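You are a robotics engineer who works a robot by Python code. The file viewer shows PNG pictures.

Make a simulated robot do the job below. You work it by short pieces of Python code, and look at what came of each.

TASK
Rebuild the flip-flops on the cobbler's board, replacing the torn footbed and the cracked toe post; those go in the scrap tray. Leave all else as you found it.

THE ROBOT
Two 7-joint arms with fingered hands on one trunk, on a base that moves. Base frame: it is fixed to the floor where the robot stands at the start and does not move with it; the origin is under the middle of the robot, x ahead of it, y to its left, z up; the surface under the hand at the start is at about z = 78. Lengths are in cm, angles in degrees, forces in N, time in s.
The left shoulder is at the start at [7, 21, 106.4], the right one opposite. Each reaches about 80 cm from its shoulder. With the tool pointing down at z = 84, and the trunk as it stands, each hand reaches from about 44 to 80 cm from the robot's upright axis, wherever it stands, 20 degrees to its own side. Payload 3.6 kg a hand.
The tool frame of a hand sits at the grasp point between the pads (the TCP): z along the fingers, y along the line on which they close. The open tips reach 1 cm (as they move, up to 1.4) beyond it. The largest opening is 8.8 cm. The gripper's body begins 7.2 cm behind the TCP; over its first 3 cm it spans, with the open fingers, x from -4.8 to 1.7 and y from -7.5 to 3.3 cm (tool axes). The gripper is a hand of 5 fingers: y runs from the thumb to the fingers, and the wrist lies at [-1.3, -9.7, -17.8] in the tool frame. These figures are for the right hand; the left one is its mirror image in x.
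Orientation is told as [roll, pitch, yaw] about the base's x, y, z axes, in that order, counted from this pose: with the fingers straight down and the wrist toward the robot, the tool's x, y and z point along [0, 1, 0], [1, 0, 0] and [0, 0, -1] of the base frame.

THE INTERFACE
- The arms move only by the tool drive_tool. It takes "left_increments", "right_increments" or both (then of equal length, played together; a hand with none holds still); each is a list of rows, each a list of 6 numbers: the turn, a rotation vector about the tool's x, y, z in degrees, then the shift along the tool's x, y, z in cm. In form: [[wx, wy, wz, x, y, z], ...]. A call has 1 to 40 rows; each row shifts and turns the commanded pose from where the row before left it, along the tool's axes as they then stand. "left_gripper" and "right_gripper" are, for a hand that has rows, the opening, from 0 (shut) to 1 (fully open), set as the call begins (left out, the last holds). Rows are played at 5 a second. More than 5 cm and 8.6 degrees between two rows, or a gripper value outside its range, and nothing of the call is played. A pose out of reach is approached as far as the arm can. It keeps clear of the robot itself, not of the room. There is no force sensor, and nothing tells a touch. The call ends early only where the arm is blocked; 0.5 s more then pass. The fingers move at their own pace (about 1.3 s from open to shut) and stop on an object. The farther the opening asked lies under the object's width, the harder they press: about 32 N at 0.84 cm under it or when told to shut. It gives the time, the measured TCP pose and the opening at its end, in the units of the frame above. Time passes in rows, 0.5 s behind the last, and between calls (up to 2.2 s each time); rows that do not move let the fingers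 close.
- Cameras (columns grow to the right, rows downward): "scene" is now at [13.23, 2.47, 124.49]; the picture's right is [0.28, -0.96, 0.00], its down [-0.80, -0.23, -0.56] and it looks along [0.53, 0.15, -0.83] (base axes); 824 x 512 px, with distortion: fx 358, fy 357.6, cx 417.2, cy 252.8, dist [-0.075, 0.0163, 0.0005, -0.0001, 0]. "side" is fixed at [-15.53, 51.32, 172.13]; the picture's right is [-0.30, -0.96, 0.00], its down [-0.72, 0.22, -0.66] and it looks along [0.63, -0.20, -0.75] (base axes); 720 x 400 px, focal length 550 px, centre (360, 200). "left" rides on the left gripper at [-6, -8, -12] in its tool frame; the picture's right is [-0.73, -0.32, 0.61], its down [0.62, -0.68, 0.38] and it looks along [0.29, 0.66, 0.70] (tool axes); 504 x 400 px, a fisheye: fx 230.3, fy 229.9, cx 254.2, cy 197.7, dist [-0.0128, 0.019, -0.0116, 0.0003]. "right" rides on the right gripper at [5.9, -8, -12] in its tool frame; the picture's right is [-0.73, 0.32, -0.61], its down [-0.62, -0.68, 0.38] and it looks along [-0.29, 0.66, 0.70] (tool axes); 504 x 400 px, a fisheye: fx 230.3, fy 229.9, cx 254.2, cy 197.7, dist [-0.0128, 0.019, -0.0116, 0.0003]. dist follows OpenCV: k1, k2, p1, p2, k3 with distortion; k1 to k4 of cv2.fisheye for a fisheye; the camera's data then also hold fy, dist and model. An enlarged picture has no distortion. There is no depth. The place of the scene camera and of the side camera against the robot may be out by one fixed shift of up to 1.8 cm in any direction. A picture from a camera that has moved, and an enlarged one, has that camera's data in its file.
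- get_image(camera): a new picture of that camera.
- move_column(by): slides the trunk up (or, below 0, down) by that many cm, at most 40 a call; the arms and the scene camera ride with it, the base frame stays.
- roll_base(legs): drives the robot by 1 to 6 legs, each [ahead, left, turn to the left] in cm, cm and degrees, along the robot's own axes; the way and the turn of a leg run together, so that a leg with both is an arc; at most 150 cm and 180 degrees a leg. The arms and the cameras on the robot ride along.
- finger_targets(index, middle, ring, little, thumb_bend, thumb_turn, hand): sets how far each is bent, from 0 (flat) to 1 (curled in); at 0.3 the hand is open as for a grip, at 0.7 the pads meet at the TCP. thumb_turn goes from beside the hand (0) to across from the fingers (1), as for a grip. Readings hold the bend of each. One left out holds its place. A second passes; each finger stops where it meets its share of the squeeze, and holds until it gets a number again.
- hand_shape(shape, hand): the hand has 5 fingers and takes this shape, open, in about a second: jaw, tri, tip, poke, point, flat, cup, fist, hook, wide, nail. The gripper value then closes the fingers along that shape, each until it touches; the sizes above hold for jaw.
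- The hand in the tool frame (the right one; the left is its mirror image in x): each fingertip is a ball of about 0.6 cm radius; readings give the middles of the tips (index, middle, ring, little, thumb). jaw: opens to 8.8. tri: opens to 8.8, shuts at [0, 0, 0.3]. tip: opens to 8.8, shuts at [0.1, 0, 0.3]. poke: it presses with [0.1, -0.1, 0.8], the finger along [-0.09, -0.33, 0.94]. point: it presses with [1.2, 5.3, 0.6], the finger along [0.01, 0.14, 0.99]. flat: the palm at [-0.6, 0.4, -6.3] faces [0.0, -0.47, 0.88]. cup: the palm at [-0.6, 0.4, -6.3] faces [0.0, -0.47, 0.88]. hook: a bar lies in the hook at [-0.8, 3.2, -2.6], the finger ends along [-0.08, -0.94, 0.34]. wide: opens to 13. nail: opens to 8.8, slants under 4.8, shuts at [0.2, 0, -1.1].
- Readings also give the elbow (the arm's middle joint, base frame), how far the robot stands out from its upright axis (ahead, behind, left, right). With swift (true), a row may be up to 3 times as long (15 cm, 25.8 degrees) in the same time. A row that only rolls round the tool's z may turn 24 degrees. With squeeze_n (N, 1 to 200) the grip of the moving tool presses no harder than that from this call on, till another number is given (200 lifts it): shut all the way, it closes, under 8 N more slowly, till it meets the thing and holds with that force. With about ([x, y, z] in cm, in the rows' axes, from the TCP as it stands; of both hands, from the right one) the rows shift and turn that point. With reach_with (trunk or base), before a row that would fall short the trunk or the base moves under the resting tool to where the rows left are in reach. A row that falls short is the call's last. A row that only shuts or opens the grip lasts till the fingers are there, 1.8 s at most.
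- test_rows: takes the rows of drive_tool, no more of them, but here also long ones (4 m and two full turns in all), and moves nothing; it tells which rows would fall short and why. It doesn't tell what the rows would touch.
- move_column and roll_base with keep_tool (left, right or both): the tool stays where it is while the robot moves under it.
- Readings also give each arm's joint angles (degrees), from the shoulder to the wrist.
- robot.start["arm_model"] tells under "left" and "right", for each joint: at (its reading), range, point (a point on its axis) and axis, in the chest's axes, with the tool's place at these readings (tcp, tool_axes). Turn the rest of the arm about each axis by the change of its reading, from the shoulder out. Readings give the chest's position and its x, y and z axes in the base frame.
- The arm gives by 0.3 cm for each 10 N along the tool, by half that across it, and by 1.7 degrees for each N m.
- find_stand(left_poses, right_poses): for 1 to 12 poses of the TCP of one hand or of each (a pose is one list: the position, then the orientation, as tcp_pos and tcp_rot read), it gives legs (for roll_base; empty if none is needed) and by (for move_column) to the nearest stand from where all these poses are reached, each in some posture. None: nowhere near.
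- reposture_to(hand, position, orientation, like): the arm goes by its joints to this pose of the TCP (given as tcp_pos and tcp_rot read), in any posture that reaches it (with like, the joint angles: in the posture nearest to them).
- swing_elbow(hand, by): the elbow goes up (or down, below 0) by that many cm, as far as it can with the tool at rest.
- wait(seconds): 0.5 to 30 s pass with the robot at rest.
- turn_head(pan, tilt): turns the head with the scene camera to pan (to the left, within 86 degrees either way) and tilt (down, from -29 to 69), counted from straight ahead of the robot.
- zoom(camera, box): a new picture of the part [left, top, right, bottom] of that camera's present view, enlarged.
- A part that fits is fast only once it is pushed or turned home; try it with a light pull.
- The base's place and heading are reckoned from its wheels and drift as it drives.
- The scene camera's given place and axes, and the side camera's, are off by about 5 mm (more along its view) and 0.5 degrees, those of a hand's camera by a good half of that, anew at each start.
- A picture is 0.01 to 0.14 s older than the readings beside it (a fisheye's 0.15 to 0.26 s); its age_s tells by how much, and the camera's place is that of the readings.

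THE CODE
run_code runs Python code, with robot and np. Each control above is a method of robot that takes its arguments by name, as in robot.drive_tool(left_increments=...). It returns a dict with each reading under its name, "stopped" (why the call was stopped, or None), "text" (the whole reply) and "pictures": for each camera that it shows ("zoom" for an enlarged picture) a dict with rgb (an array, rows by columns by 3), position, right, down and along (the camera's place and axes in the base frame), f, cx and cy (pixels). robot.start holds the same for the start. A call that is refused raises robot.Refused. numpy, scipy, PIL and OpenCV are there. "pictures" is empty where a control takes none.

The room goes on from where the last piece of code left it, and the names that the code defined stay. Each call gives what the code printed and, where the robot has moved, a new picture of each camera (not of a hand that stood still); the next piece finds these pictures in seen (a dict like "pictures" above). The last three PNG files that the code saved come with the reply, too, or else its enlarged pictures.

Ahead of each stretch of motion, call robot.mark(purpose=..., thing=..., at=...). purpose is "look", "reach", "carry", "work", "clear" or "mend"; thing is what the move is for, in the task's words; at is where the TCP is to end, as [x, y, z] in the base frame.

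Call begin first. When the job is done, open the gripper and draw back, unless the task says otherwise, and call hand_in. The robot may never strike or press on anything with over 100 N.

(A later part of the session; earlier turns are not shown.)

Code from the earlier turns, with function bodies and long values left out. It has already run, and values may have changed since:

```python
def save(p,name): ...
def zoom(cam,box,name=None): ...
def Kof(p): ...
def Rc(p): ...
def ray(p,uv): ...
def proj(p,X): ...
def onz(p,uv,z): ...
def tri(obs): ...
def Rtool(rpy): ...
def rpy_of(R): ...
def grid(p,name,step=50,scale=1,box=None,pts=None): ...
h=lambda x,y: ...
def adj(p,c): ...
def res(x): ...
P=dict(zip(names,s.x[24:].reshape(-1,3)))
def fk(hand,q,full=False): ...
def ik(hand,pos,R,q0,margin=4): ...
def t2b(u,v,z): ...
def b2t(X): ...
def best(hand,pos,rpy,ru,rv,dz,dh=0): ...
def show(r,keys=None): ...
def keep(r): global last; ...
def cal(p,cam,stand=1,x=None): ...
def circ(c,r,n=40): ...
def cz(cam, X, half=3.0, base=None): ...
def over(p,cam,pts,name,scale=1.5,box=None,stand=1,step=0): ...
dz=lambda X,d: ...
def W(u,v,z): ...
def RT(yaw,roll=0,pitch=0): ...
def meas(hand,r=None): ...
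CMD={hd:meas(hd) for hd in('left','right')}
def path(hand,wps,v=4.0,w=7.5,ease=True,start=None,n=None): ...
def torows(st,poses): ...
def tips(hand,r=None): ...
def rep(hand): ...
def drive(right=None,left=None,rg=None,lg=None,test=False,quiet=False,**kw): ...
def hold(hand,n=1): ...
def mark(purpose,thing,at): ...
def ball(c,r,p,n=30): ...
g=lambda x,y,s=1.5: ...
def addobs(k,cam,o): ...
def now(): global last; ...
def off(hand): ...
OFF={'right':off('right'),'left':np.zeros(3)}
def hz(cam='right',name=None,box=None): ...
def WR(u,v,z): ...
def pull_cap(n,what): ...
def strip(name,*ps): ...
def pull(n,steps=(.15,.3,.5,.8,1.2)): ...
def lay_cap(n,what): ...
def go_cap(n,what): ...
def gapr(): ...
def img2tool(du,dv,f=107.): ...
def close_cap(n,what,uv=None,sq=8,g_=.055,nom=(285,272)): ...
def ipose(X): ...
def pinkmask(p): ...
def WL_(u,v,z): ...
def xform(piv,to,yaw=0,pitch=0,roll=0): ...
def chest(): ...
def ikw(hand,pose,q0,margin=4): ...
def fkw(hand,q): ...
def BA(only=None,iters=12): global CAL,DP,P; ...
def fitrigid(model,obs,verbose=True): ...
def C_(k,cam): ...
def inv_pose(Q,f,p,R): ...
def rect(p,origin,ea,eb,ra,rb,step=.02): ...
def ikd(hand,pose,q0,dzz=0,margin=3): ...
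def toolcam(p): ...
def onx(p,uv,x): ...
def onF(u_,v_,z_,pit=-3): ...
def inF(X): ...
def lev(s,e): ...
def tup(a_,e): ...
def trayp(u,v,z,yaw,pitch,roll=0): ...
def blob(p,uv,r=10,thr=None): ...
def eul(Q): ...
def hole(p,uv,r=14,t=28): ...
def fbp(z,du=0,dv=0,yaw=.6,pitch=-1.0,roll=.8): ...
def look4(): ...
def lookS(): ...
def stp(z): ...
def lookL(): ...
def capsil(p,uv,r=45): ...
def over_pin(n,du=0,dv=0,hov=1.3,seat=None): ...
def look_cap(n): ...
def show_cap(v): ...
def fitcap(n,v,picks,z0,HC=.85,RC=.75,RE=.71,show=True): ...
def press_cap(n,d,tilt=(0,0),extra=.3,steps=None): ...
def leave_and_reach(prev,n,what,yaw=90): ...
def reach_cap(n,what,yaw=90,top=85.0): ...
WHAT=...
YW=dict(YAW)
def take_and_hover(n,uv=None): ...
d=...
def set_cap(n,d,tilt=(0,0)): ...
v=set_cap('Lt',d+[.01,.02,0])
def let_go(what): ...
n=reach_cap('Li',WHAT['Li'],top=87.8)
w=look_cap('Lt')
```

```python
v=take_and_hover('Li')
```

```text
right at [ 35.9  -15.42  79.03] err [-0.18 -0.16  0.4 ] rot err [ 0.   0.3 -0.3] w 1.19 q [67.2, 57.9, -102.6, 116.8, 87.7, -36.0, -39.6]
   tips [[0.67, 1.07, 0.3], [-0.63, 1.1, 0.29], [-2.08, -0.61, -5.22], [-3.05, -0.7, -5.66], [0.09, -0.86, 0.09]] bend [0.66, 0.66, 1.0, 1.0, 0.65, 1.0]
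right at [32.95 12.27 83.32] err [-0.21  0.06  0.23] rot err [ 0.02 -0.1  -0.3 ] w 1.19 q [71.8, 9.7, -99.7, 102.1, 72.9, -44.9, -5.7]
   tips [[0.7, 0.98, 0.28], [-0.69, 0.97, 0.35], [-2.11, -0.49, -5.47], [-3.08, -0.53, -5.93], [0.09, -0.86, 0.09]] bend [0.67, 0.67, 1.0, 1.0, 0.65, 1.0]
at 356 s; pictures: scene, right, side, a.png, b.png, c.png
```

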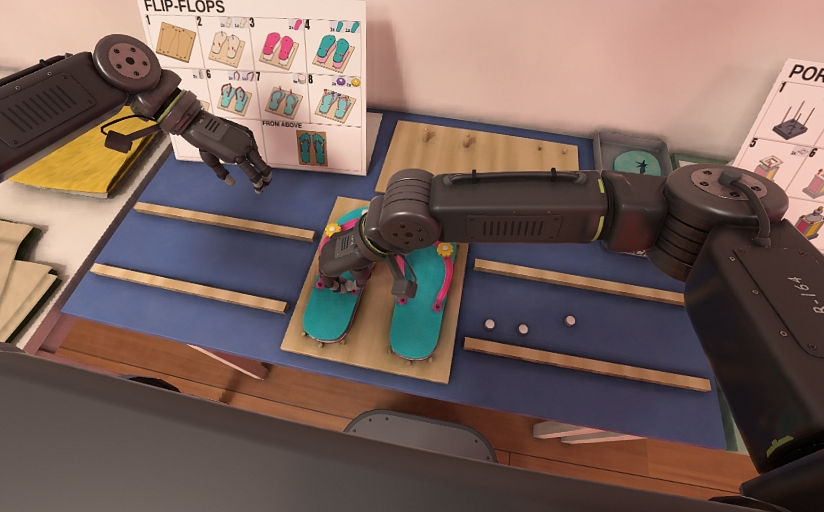

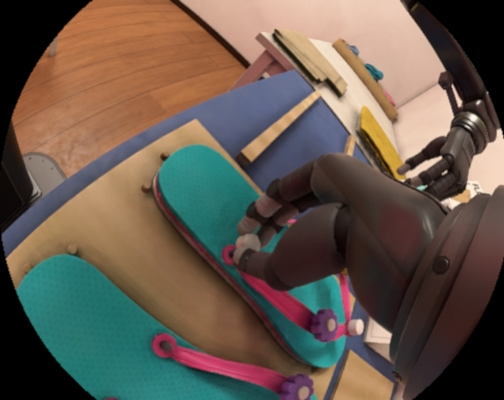

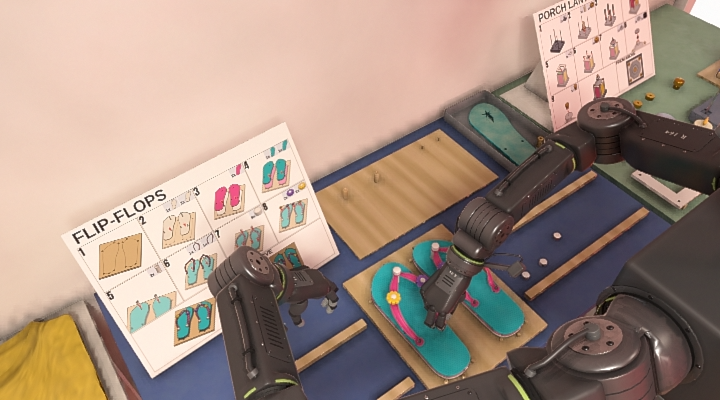

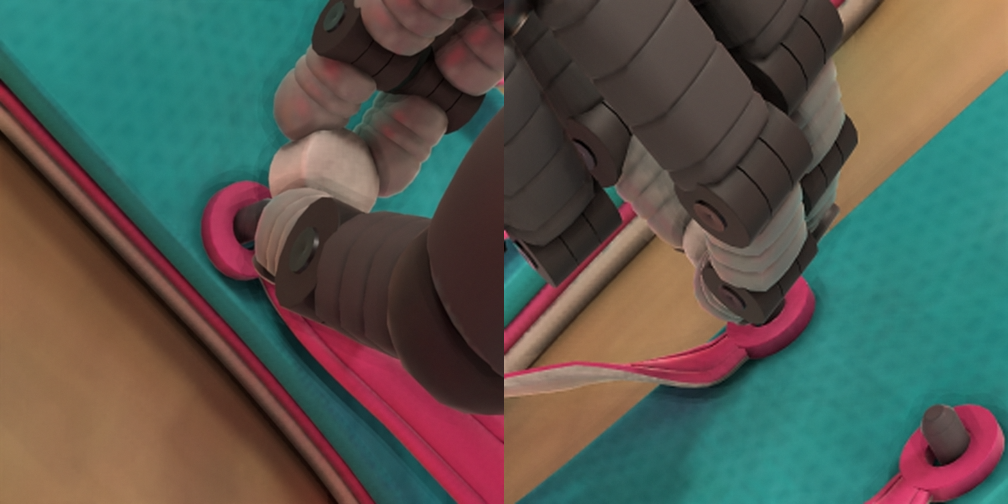

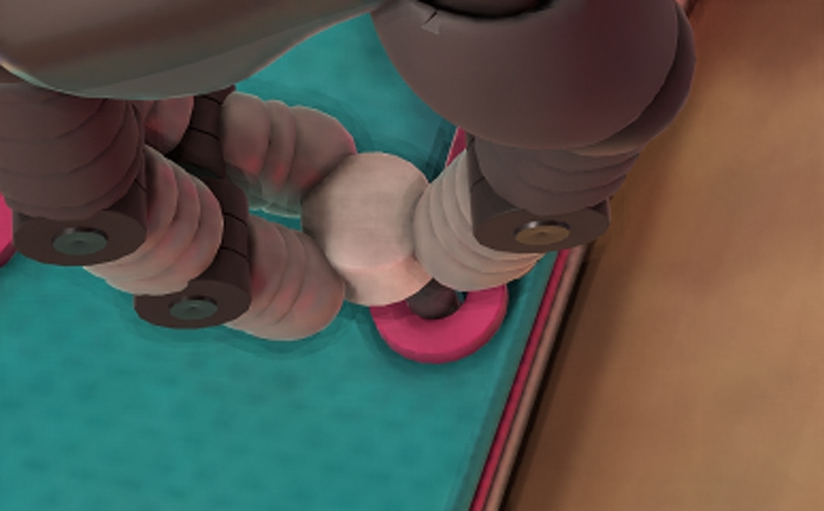

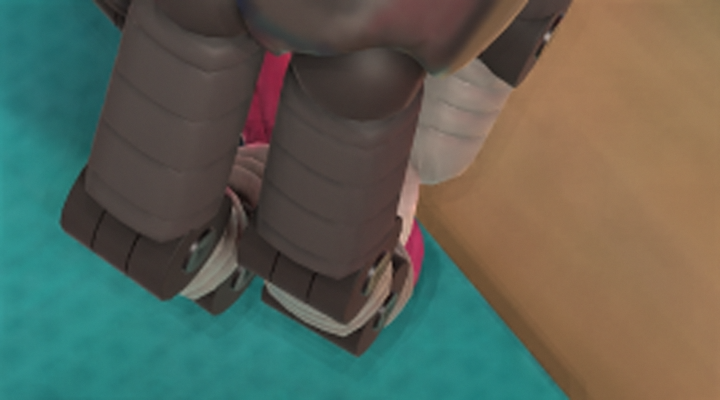

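```python
d=fitcap('Li',v,[(1,'t',[(372,152),(335,165),(307,205),(412,166),(428,185),(372,270),(335,260),(405,260)]),(1,'b',[(380,306),(352,300),(410,297)]),(1,'e',[(371,305),(507,295),(440,352),(392,338),(487,335)]),
 (0,'t',[(332,129),(362,143),(379,175),(374,203),(305,155),(306,183)]),(0,'b',[(270,178),(280,152)]),(0,'e',[(245,181),(220,195),(210,222),(222,255),(248,273)])],82.8)
```

```text
bottom - pin tip [0.03 0.34 0.5 ] tilt(u,v) deg [ 0.4 -0.7] top [32.93 12.36 83.21] rms 0.71 cam [ 0.14  0.09  0.   -0.05  0.    0.    0.    0.  ]
at 356 s; pictures: t.png, a.png
```

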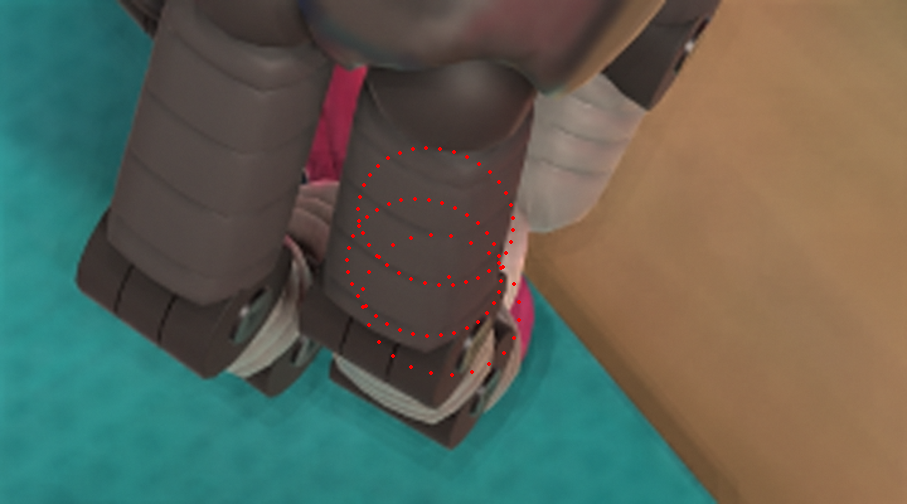

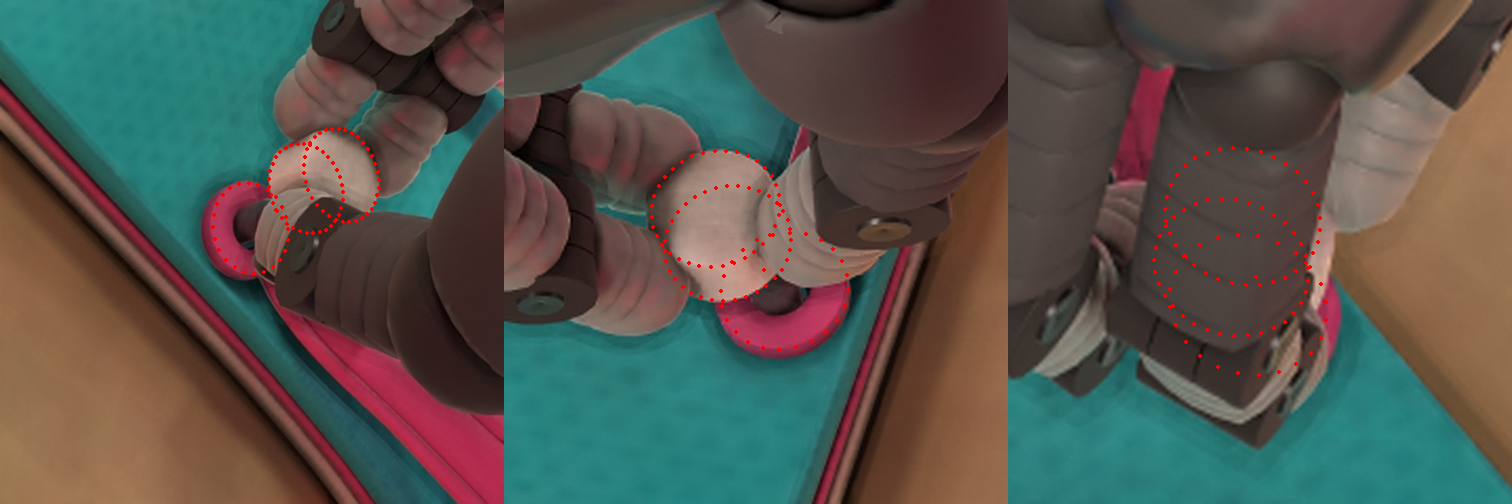

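```python
def set_cap(n,d,tilt=(0,0)):
    pin=b2t(P['p'+n]); base=CMD['right']; piv=pin+d; ze=83.68 if n[1]=='t' else 81.07
    f=lambda z: xform(piv,(pin[0],pin[1],z),0,-tilt[0],tilt[1])(*base)
    drive(right=[f(z) for z in(pin[2]+.42,pin[2]+.25,pin[2]+.05,pin[2]-.2,ze+.35,ze+.2)])
    v=look_cap(n); show_cap(v); return v
v=set_cap('Li',d)
```

```text
right at [32.98 11.79 82.19] err [-0.16 -0.08  0.14] rot err [ 0.03 -0.2  -0.3 ] w 1.06 q [70.8, 10.3, -100.4, 101.6, 72.2, -44.0, -6.6]
   tips [[0.7, 0.98, 0.28], [-0.69, 0.97, 0.35], [-2.11, -0.48, -5.5], [-3.09, -0.5, -5.98], [0.01, -0.94, 0.24]] bend [0.67, 0.66, 1.0, 1.0, 0.66, 1.0]
at 358 s; pictures: scene, right, side, a.png, b.png, c.png
```

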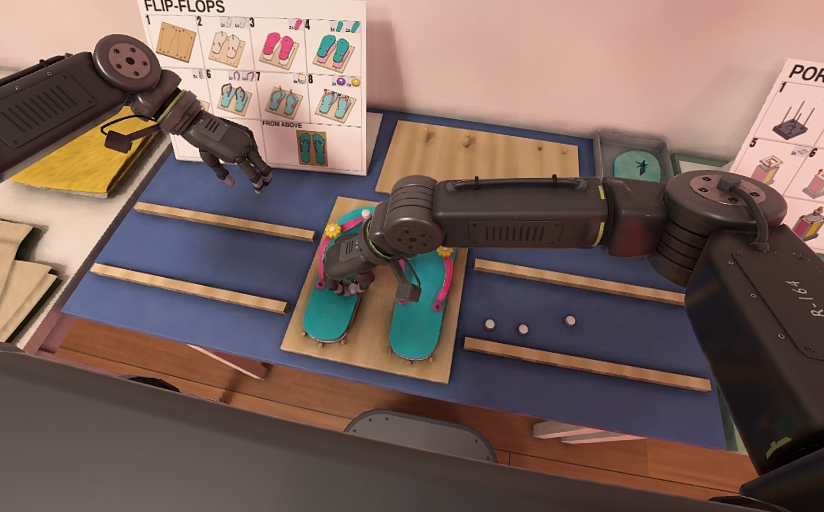

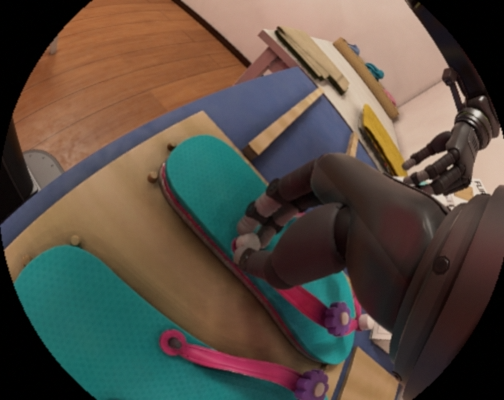

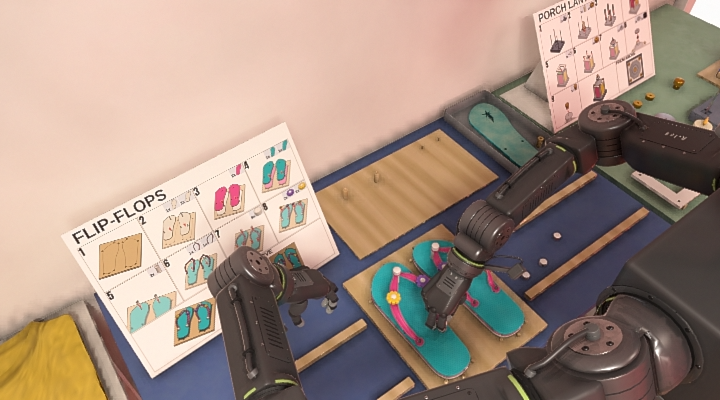

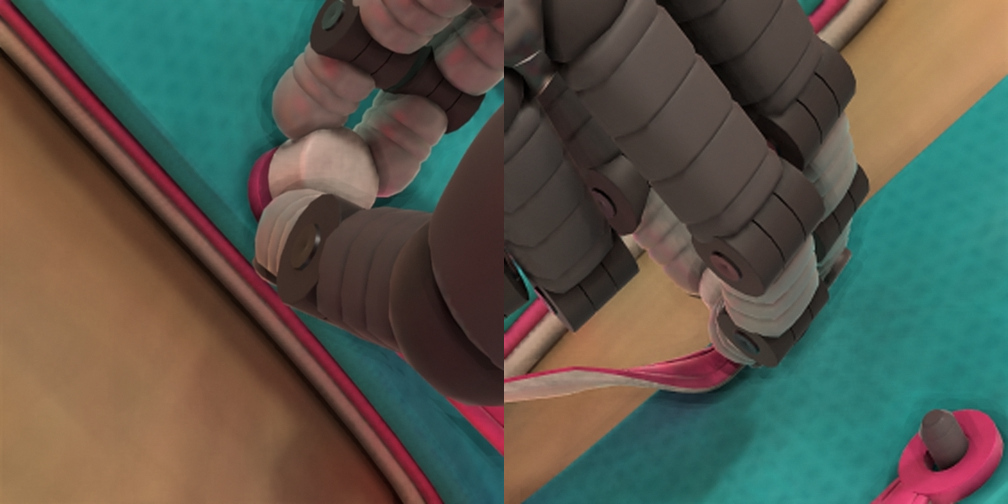

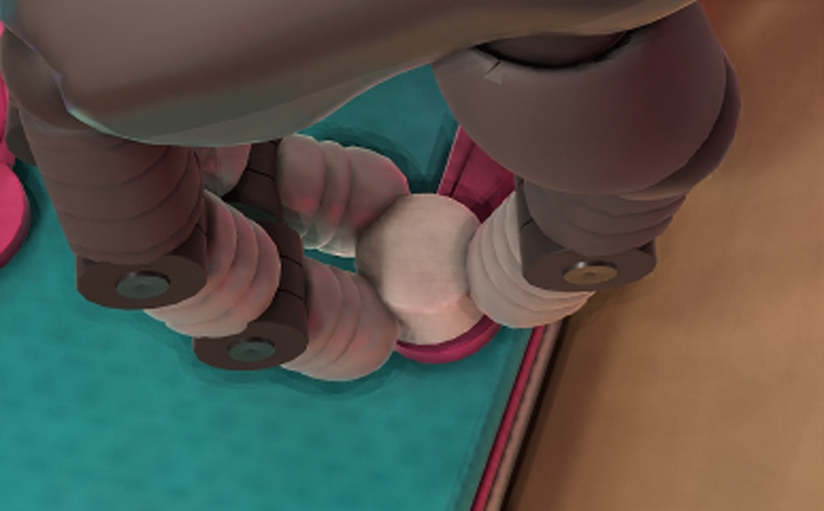

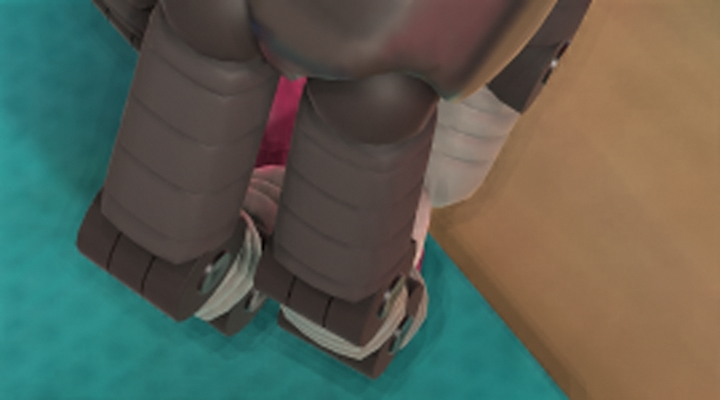

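```python
let_go(WHAT['Li']); n=reach_cap('Lo',WHAT['Lo'],top=85.2); w=look_cap('Li'); strip('a.png',n,w[3]); save(w[1],'b.png')
```

```text
right at [ 32.36 -15.39  79.  ] err [-0.27 -0.11  0.4 ] rot err [ 0.   0.  -0.1] w 3.1 q [69.2, 60.8, -107.5, 124.1, 79.7, -33.7, -31.9]
   tips [[0.67, 1.95, 0.28], [-0.72, 1.95, 0.32], [-2.08, -0.58, -4.77], [-3.04, -0.72, -5.24], [0.07, -2.11, 0.2]] bend [0.57, 0.57, 0.95, 0.96, 0.55, 1.0]
at 363 s; pictures: scene, right, side, a.png, b.png
```

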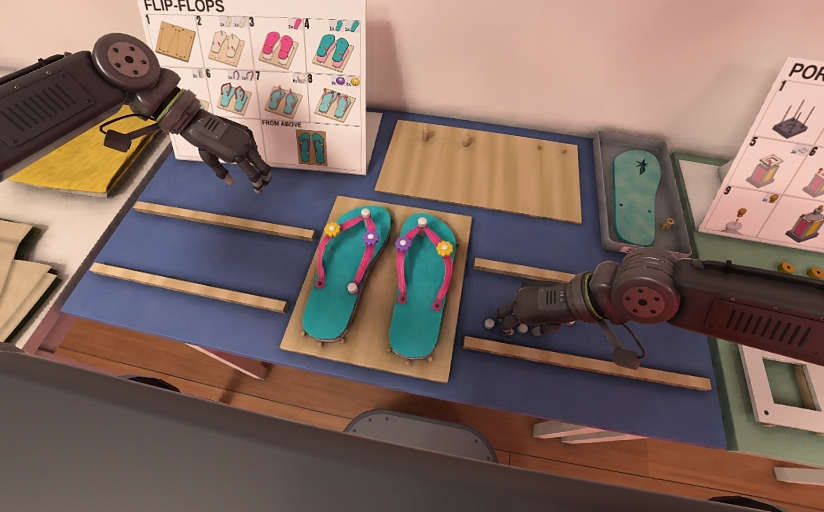

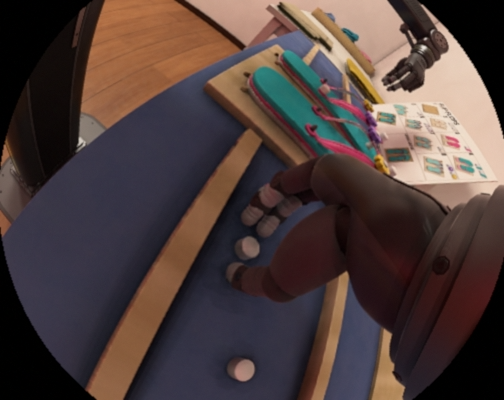

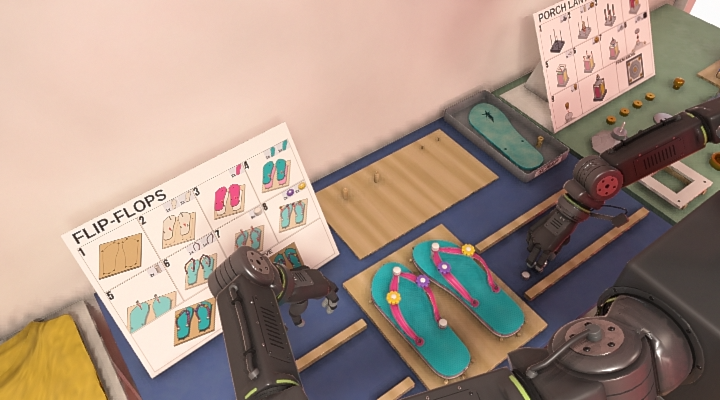

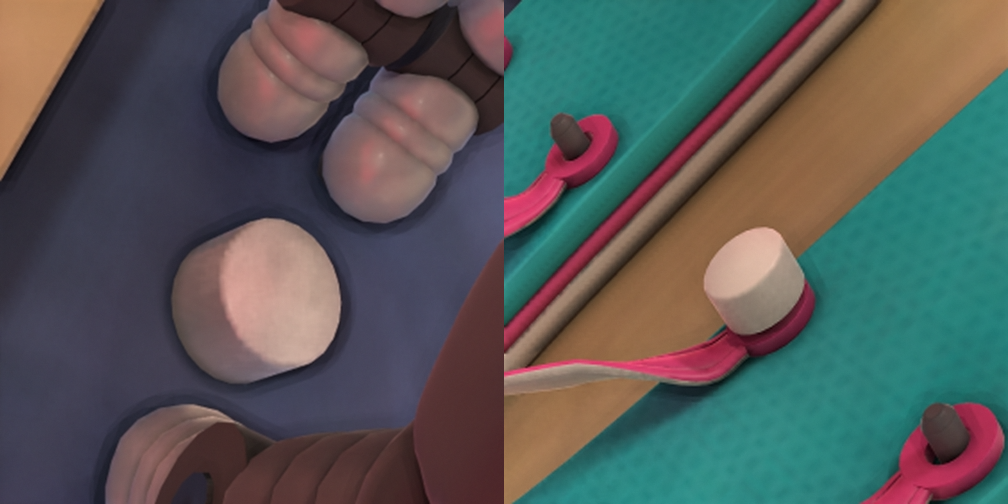

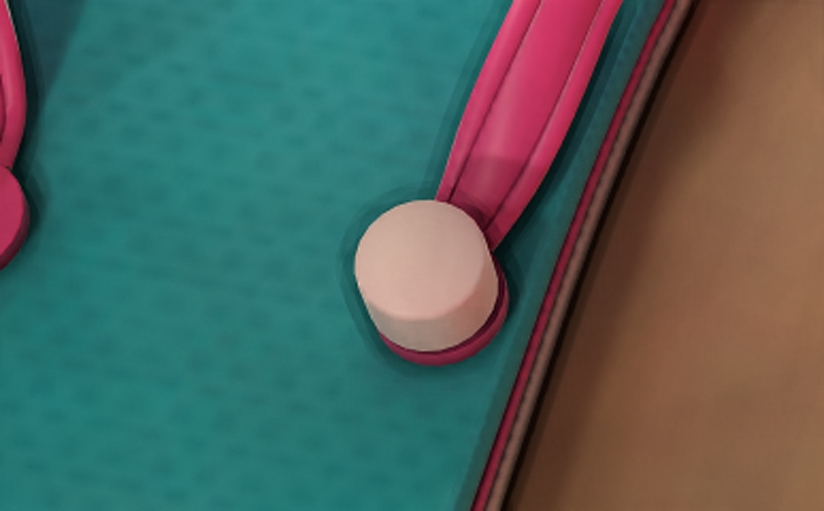

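```python
def take_and_hover(n,uv=None,du=0,dv=0):
    p,R=CMD['right']; p=dz(p,.03)
    if uv is not None: p=p+R@img2tool(uv[0]-278,uv[1]-287)
    drive(right=[(p,R)]*5,rg=.055,squeeze_n=8); g_=gapr(); gp=hz()
    if g_<1.7: print('gap',g_); save(gp,'a.png'); return None
    pin=b2t(P['p'+n]); Rp=RT(YW[n]); zs=(83.68 if n[1]=='t' else 81.07)+.9-.13
    S=W(pin[0]+.22+du,pin[1]+.14+dv,zs)-Rp@np.array([.06,-.04,0]); s=b2t(S); c=b2t(p); d=s[:2]-c[:2]
    top=87.6 if n[1]=='t' else 84.8
    mark('carry',WHAT[n],S+OFF['right'])
    w=[(dz(p,2.5),None),(W(*(c[:2]+.25*d),top-.6),None),(W(*(c[:2]+.9*d),top),Rp),(dz(S,2),Rp)]
    drive(right=path('right',w,v=3.7)+[(dz(S,1.25),Rp)])
    v=look_cap(n); show_cap(v); return v
v=take_and_hover('Lo',du=-.05,dv=-.18)
```

```text
right at [ 32.39 -15.35  78.98] err [-0.23 -0.07  0.35] rot err [-0.1  0.  -0.1] w 1.2 q [69.2, 60.8, -107.5, 124.1, 79.6, -33.7, -31.8]
   tips [[0.72, 0.93, 0.32], [-0.71, 1.1, 0.31], [-2.06, -0.6, -5.33], [-3.0, -0.57, -5.65], [0.03, -0.9, 0.2]] bend [0.67, 0.66, 1.0, 1.0, 0.65, 1.0]
right at [32.78 17.47 83.17] err [-0.25 -0.05  0.08] rot err [-0.19 -0.07 -0.2 ] w 1.19 q [72.0, -1.6, -99.1, 87.9, 86.1, -46.5, -23.9]
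   tips [[0.72, 0.93, 0.32], [-0.71, 1.1, 0.31], [-2.11, -0.46, -5.49], [-3.09, -0.56, -5.84], [-0.02, -1.05, 0.12]] bend [0.67, 0.66, 1.0, 1.0, 0.65, 1.0]
at 367 s; pictures: scene, right, side, a.png, b.png, c.png
```

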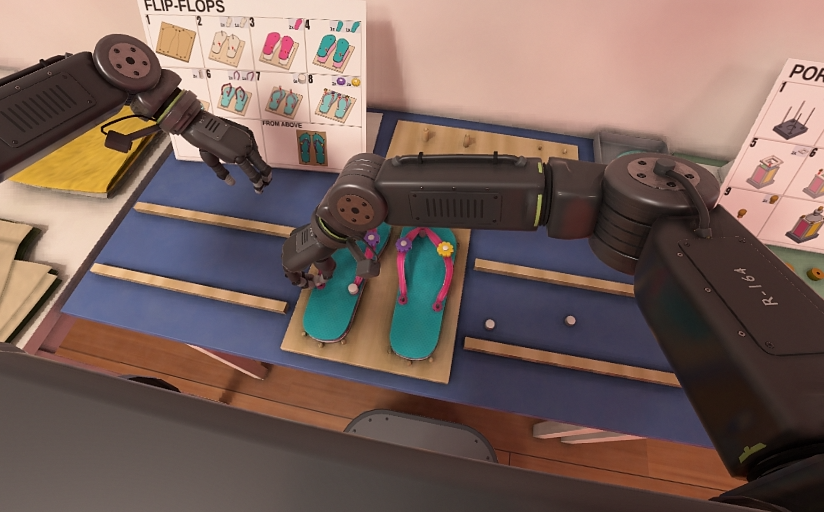

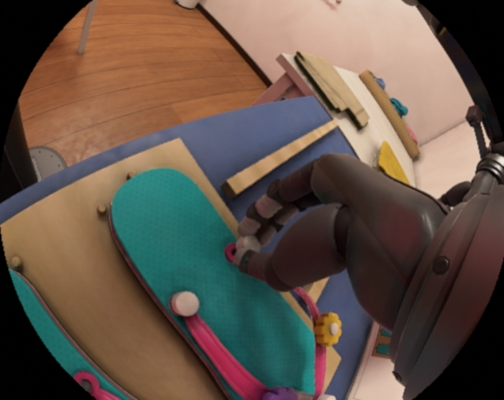

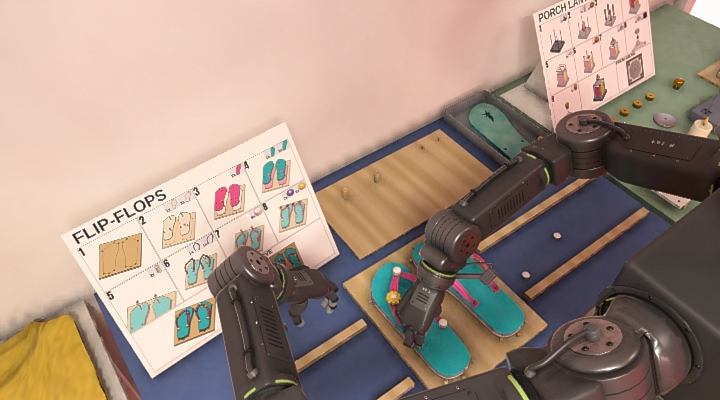

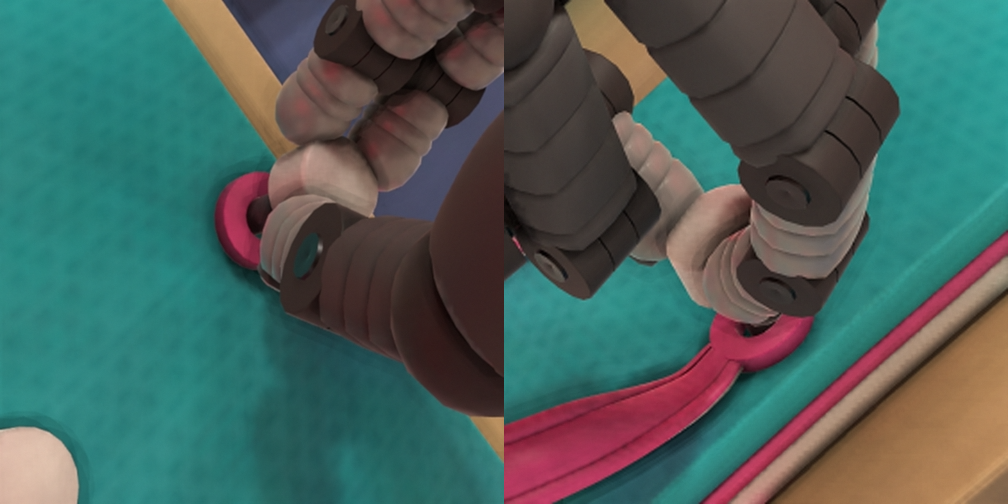

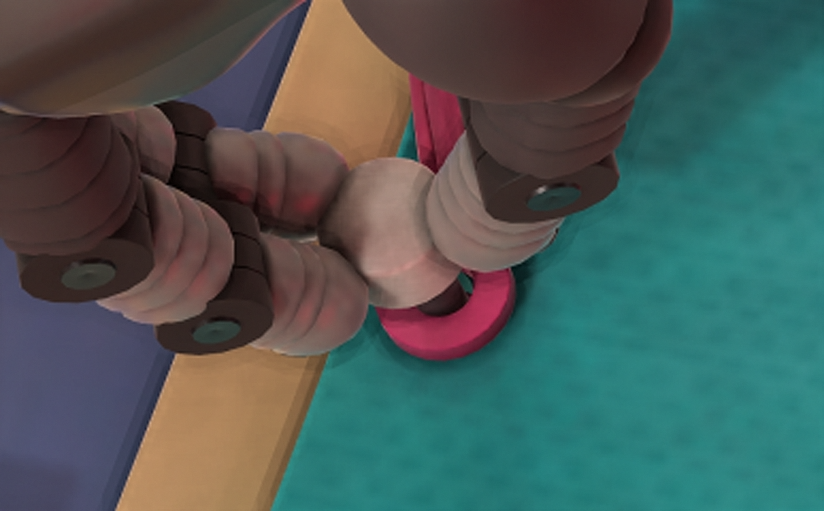

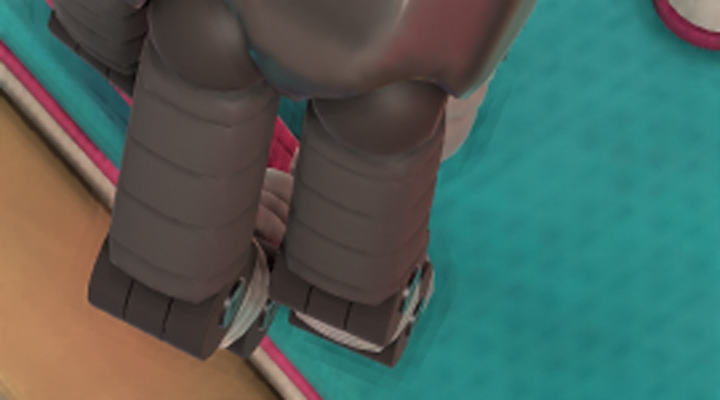

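```python
d=fitcap('Lo',v,[(1,'t',[(388,157),(350,171),(322,215),(425,168),(395,276),(360,270),(425,262)]),(1,'b',[(400,308),(372,303),(435,297),(460,271)]),(1,'e',[(379,305),(514,285),(445,349),(398,336),(495,327)]),
 (0,'t',[(332,139),(362,153),(378,185),(373,214),(304,165),(305,190)]),(0,'b',[(268,186),(279,160)]),(0,'e',[(255,171),(232,185),(222,212),(233,245),(255,262)])],82.8)
```

```text
bottom - pin tip [0.09 0.17 0.25] tilt(u,v) deg [-0.7 -1.5] top [32.89 17.65 82.96] rms 0.76 cam [-0.08  0.02 -0.01 -0.05  0.    0.    0.    0.  ]
at 367 s; pictures: t.png, a.png
```

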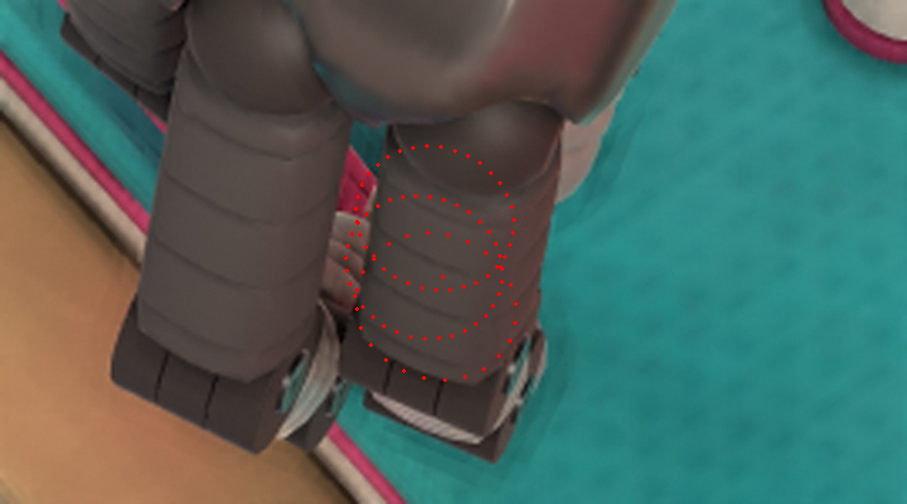

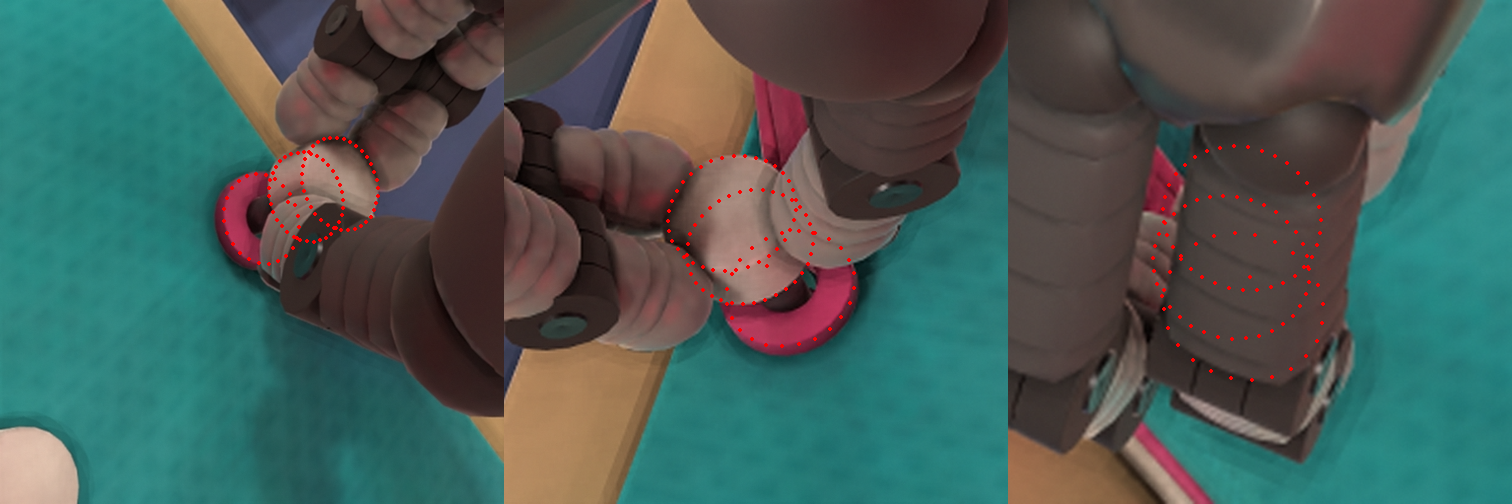

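```python
def set_cap(n,d,tilt=(0,0)):
    pin=b2t(P['p'+n]); base=CMD['right']; piv=pin+d; ze=83.68 if n[1]=='t' else 81.07
    f=lambda z: xform(piv,(pin[0],pin[1],z),0,-tilt[0],tilt[1])(*base)
    drive(right=[f(z) for z in(pin[2]+min(.42,d[2]),pin[2]+.2,pin[2]+.0,pin[2]-.2,ze+.35,ze+.2)])
    v=look_cap(n); show_cap(v); return v
v=set_cap('Lo',np.array([.07,.16,.32]))
```

```text
right at [32.77 17.25 82.49] err [-0.19 -0.11  0.26] rot err [-0.19 -0.07 -0.2 ] w 1.09 q [71.1, -1.2, -99.5, 87.7, 85.6, -45.9, -24.4]
   tips [[0.89, 0.93, 0.3], [-0.77, 1.09, 0.28], [-2.11, -0.46, -5.49], [-3.09, -0.56, -5.84], [0.02, -0.9, 0.23]] bend [0.69, 0.66, 1.0, 1.0, 0.65, 1.0]
at 369 s; pictures: scene, right, side, a.png, b.png, c.png
```

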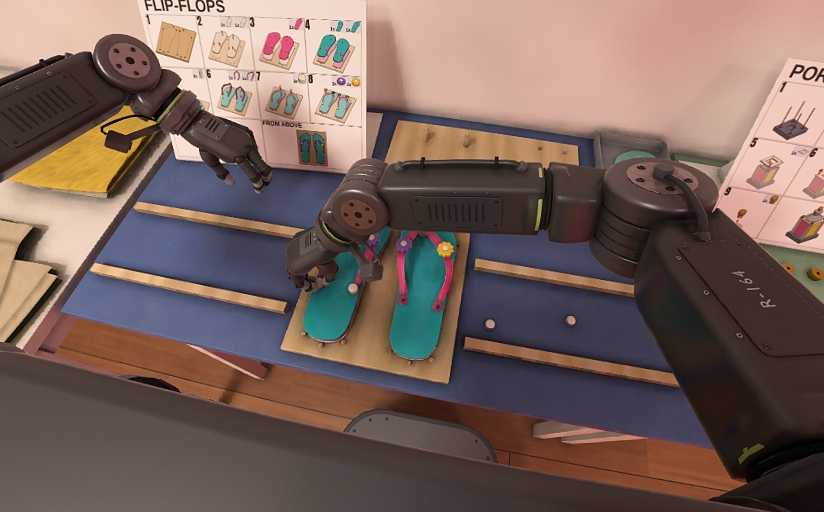

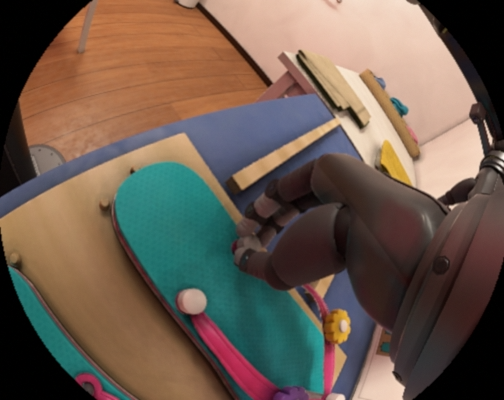

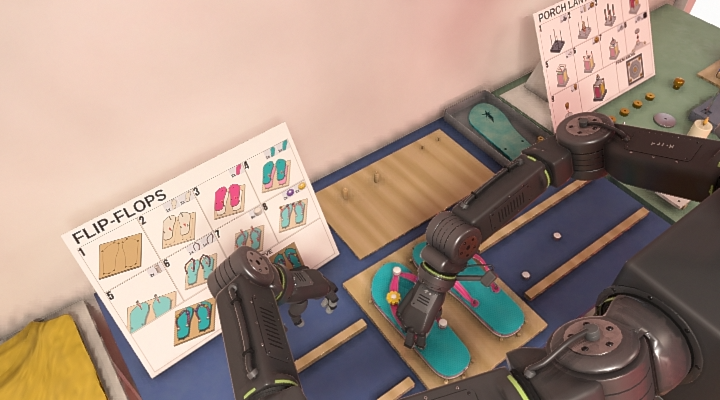

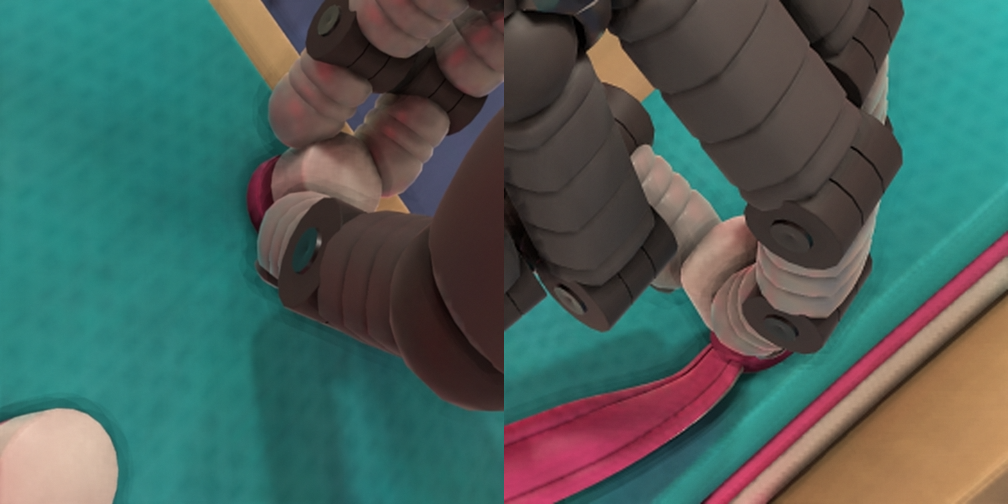

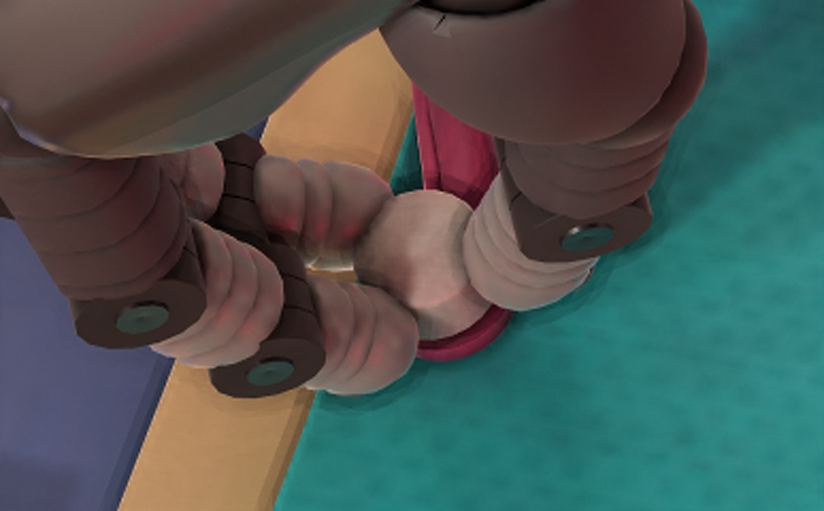

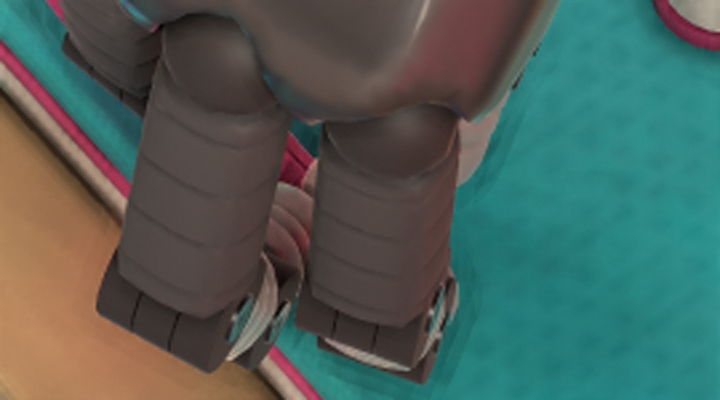

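```python
d=fitcap('Lo',v,[(1,'t',[(422,190),(384,204),(356,248),(460,200),(428,309),(395,300),(458,294)]),(1,'b',[(432,341),(462,334),(490,306)]),(1,'e',[(512,300),(445,347),(495,328)]),
 (0,'t',[(336,136),(366,150),(382,182),(378,208),(306,162),(308,188)]),(0,'b',[(272,182),(282,157)]),(0,'e',[(275,157),(259,175),(255,195),(260,218)])],81.9)
```

```text
bottom - pin tip [ 0.03 -0.06 -0.33] tilt(u,v) deg [-0.6 -1.9] top [32.83 17.41 82.38] rms 0.9 cam [-0.03 -0.15 -0.02 -0.06  0.    0.    0.    0.  ]
at 369 s; pictures: t.png, a.png
```

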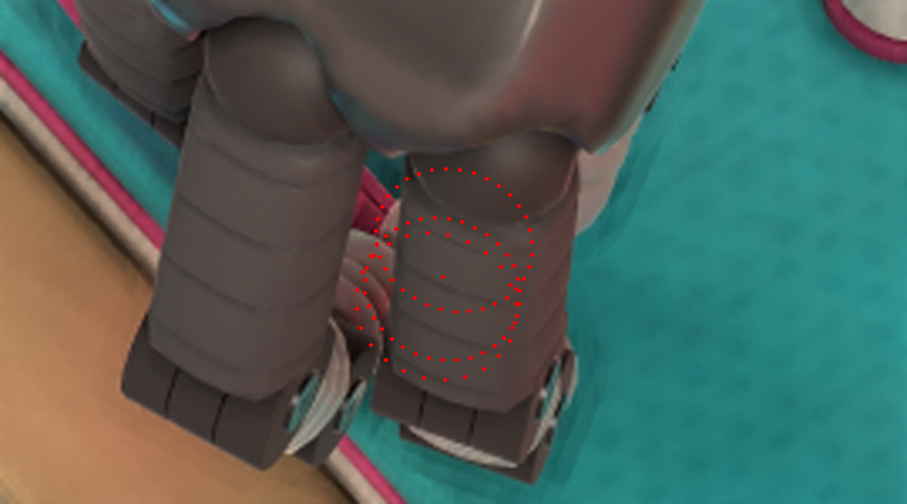

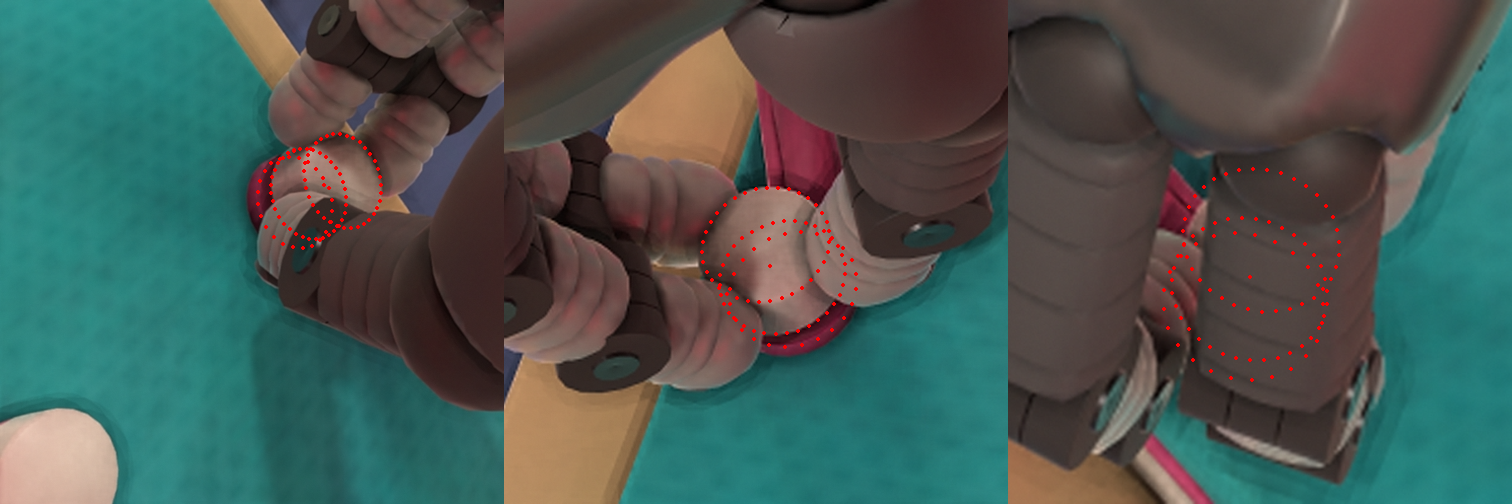

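```python
p,R=CMD['right']; drive(right=[(p+W(-.02,.05,-.2),R)],quiet=True)
let_go(WHAT['Lo']); n=reach_cap('Ri',WHAT['Ri'],top=85.4); w=look_cap('Lo'); strip('a.png',n,w[3]); save(w[1],'b.png')
```

```text
right at [ 35.23 -22.97  79.02] err [-0.25 -0.18  0.42] rot err [-0.2  0.2 -0.2] w 2.8 q [68.2, 69.3, -103.7, 115.8, 101.8, -38.0, -60.0]
   tips [[0.77, 2.11, 0.4], [-0.87, 1.99, 0.24], [-2.08, -0.73, -4.69], [-3.02, -0.66, -5.19], [0.03, -2.22, 0.27]] bend [0.56, 0.57, 0.95, 0.96, 0.58, 1.0]
at 375 s; pictures: scene, right, side, a.png, b.png
```

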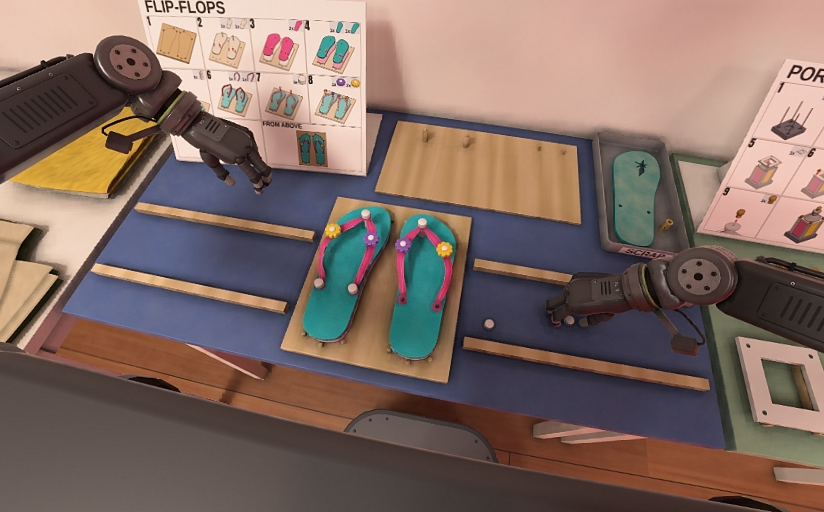

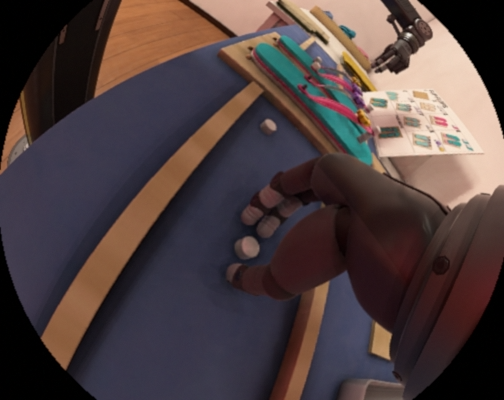

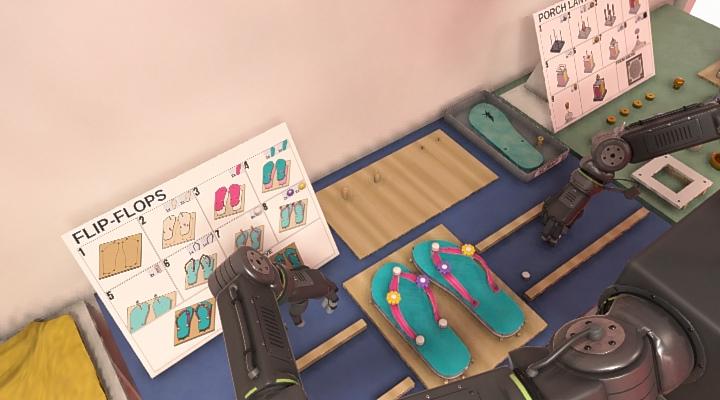

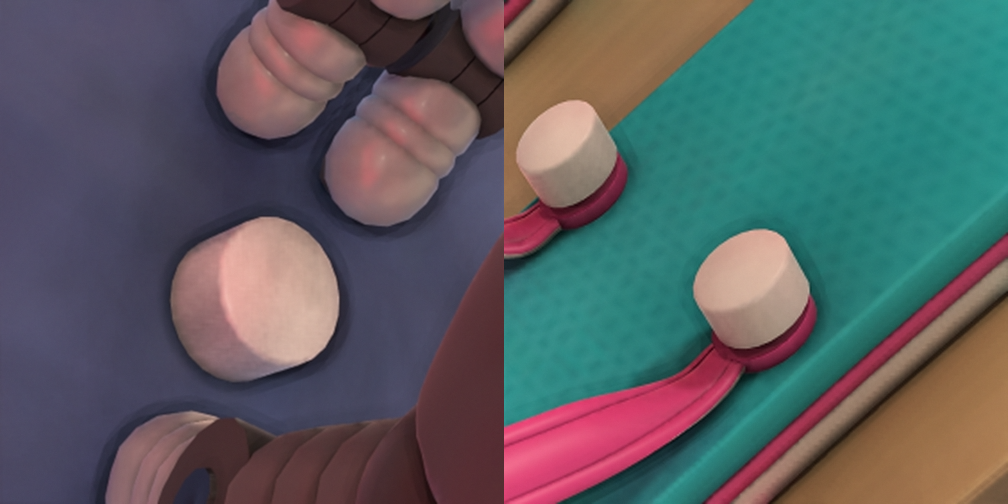

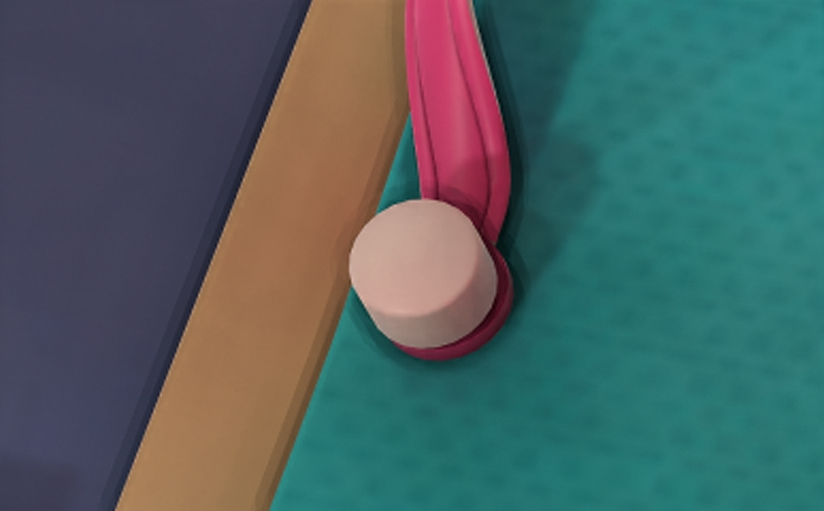

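```python
v=take_and_hover('Ri',du=-.07,dv=-.2)
```

```text
right at [ 35.23 -22.97  78.91] err [-0.25 -0.18  0.28] rot err [-0.2  0.1 -0.2] w 1.24 q [68.1, 69.3, -103.8, 115.8, 101.7, -37.8, -60.0]
   tips [[0.76, 0.96, 0.24], [-0.67, 1.2, 0.32], [-2.11, -0.61, -5.15], [-2.99, -0.61, -5.74], [0.12, -0.92, 0.16]] bend [0.68, 0.65, 1.0, 1.0, 0.65, 1.0]
right at [32.83  3.94 83.28] err [-0.24 -0.09  0.19] rot err [-0.05  0.19  0.  ] w 1.16 q [73.7, 24.0, -101.7, 111.9, 80.6, -43.5, -19.1]
   tips [[0.76, 0.96, 0.24], [-0.84, 1.05, 0.15], [-2.11, -0.37, -5.47], [-3.13, -0.45, -5.89], [0.1, -0.78, 0.11]] bend [0.67, 0.66, 1.0, 1.0, 0.66, 1.0]
at 379 s; pictures: scene, right, side, a.png, b.png, c.png
```

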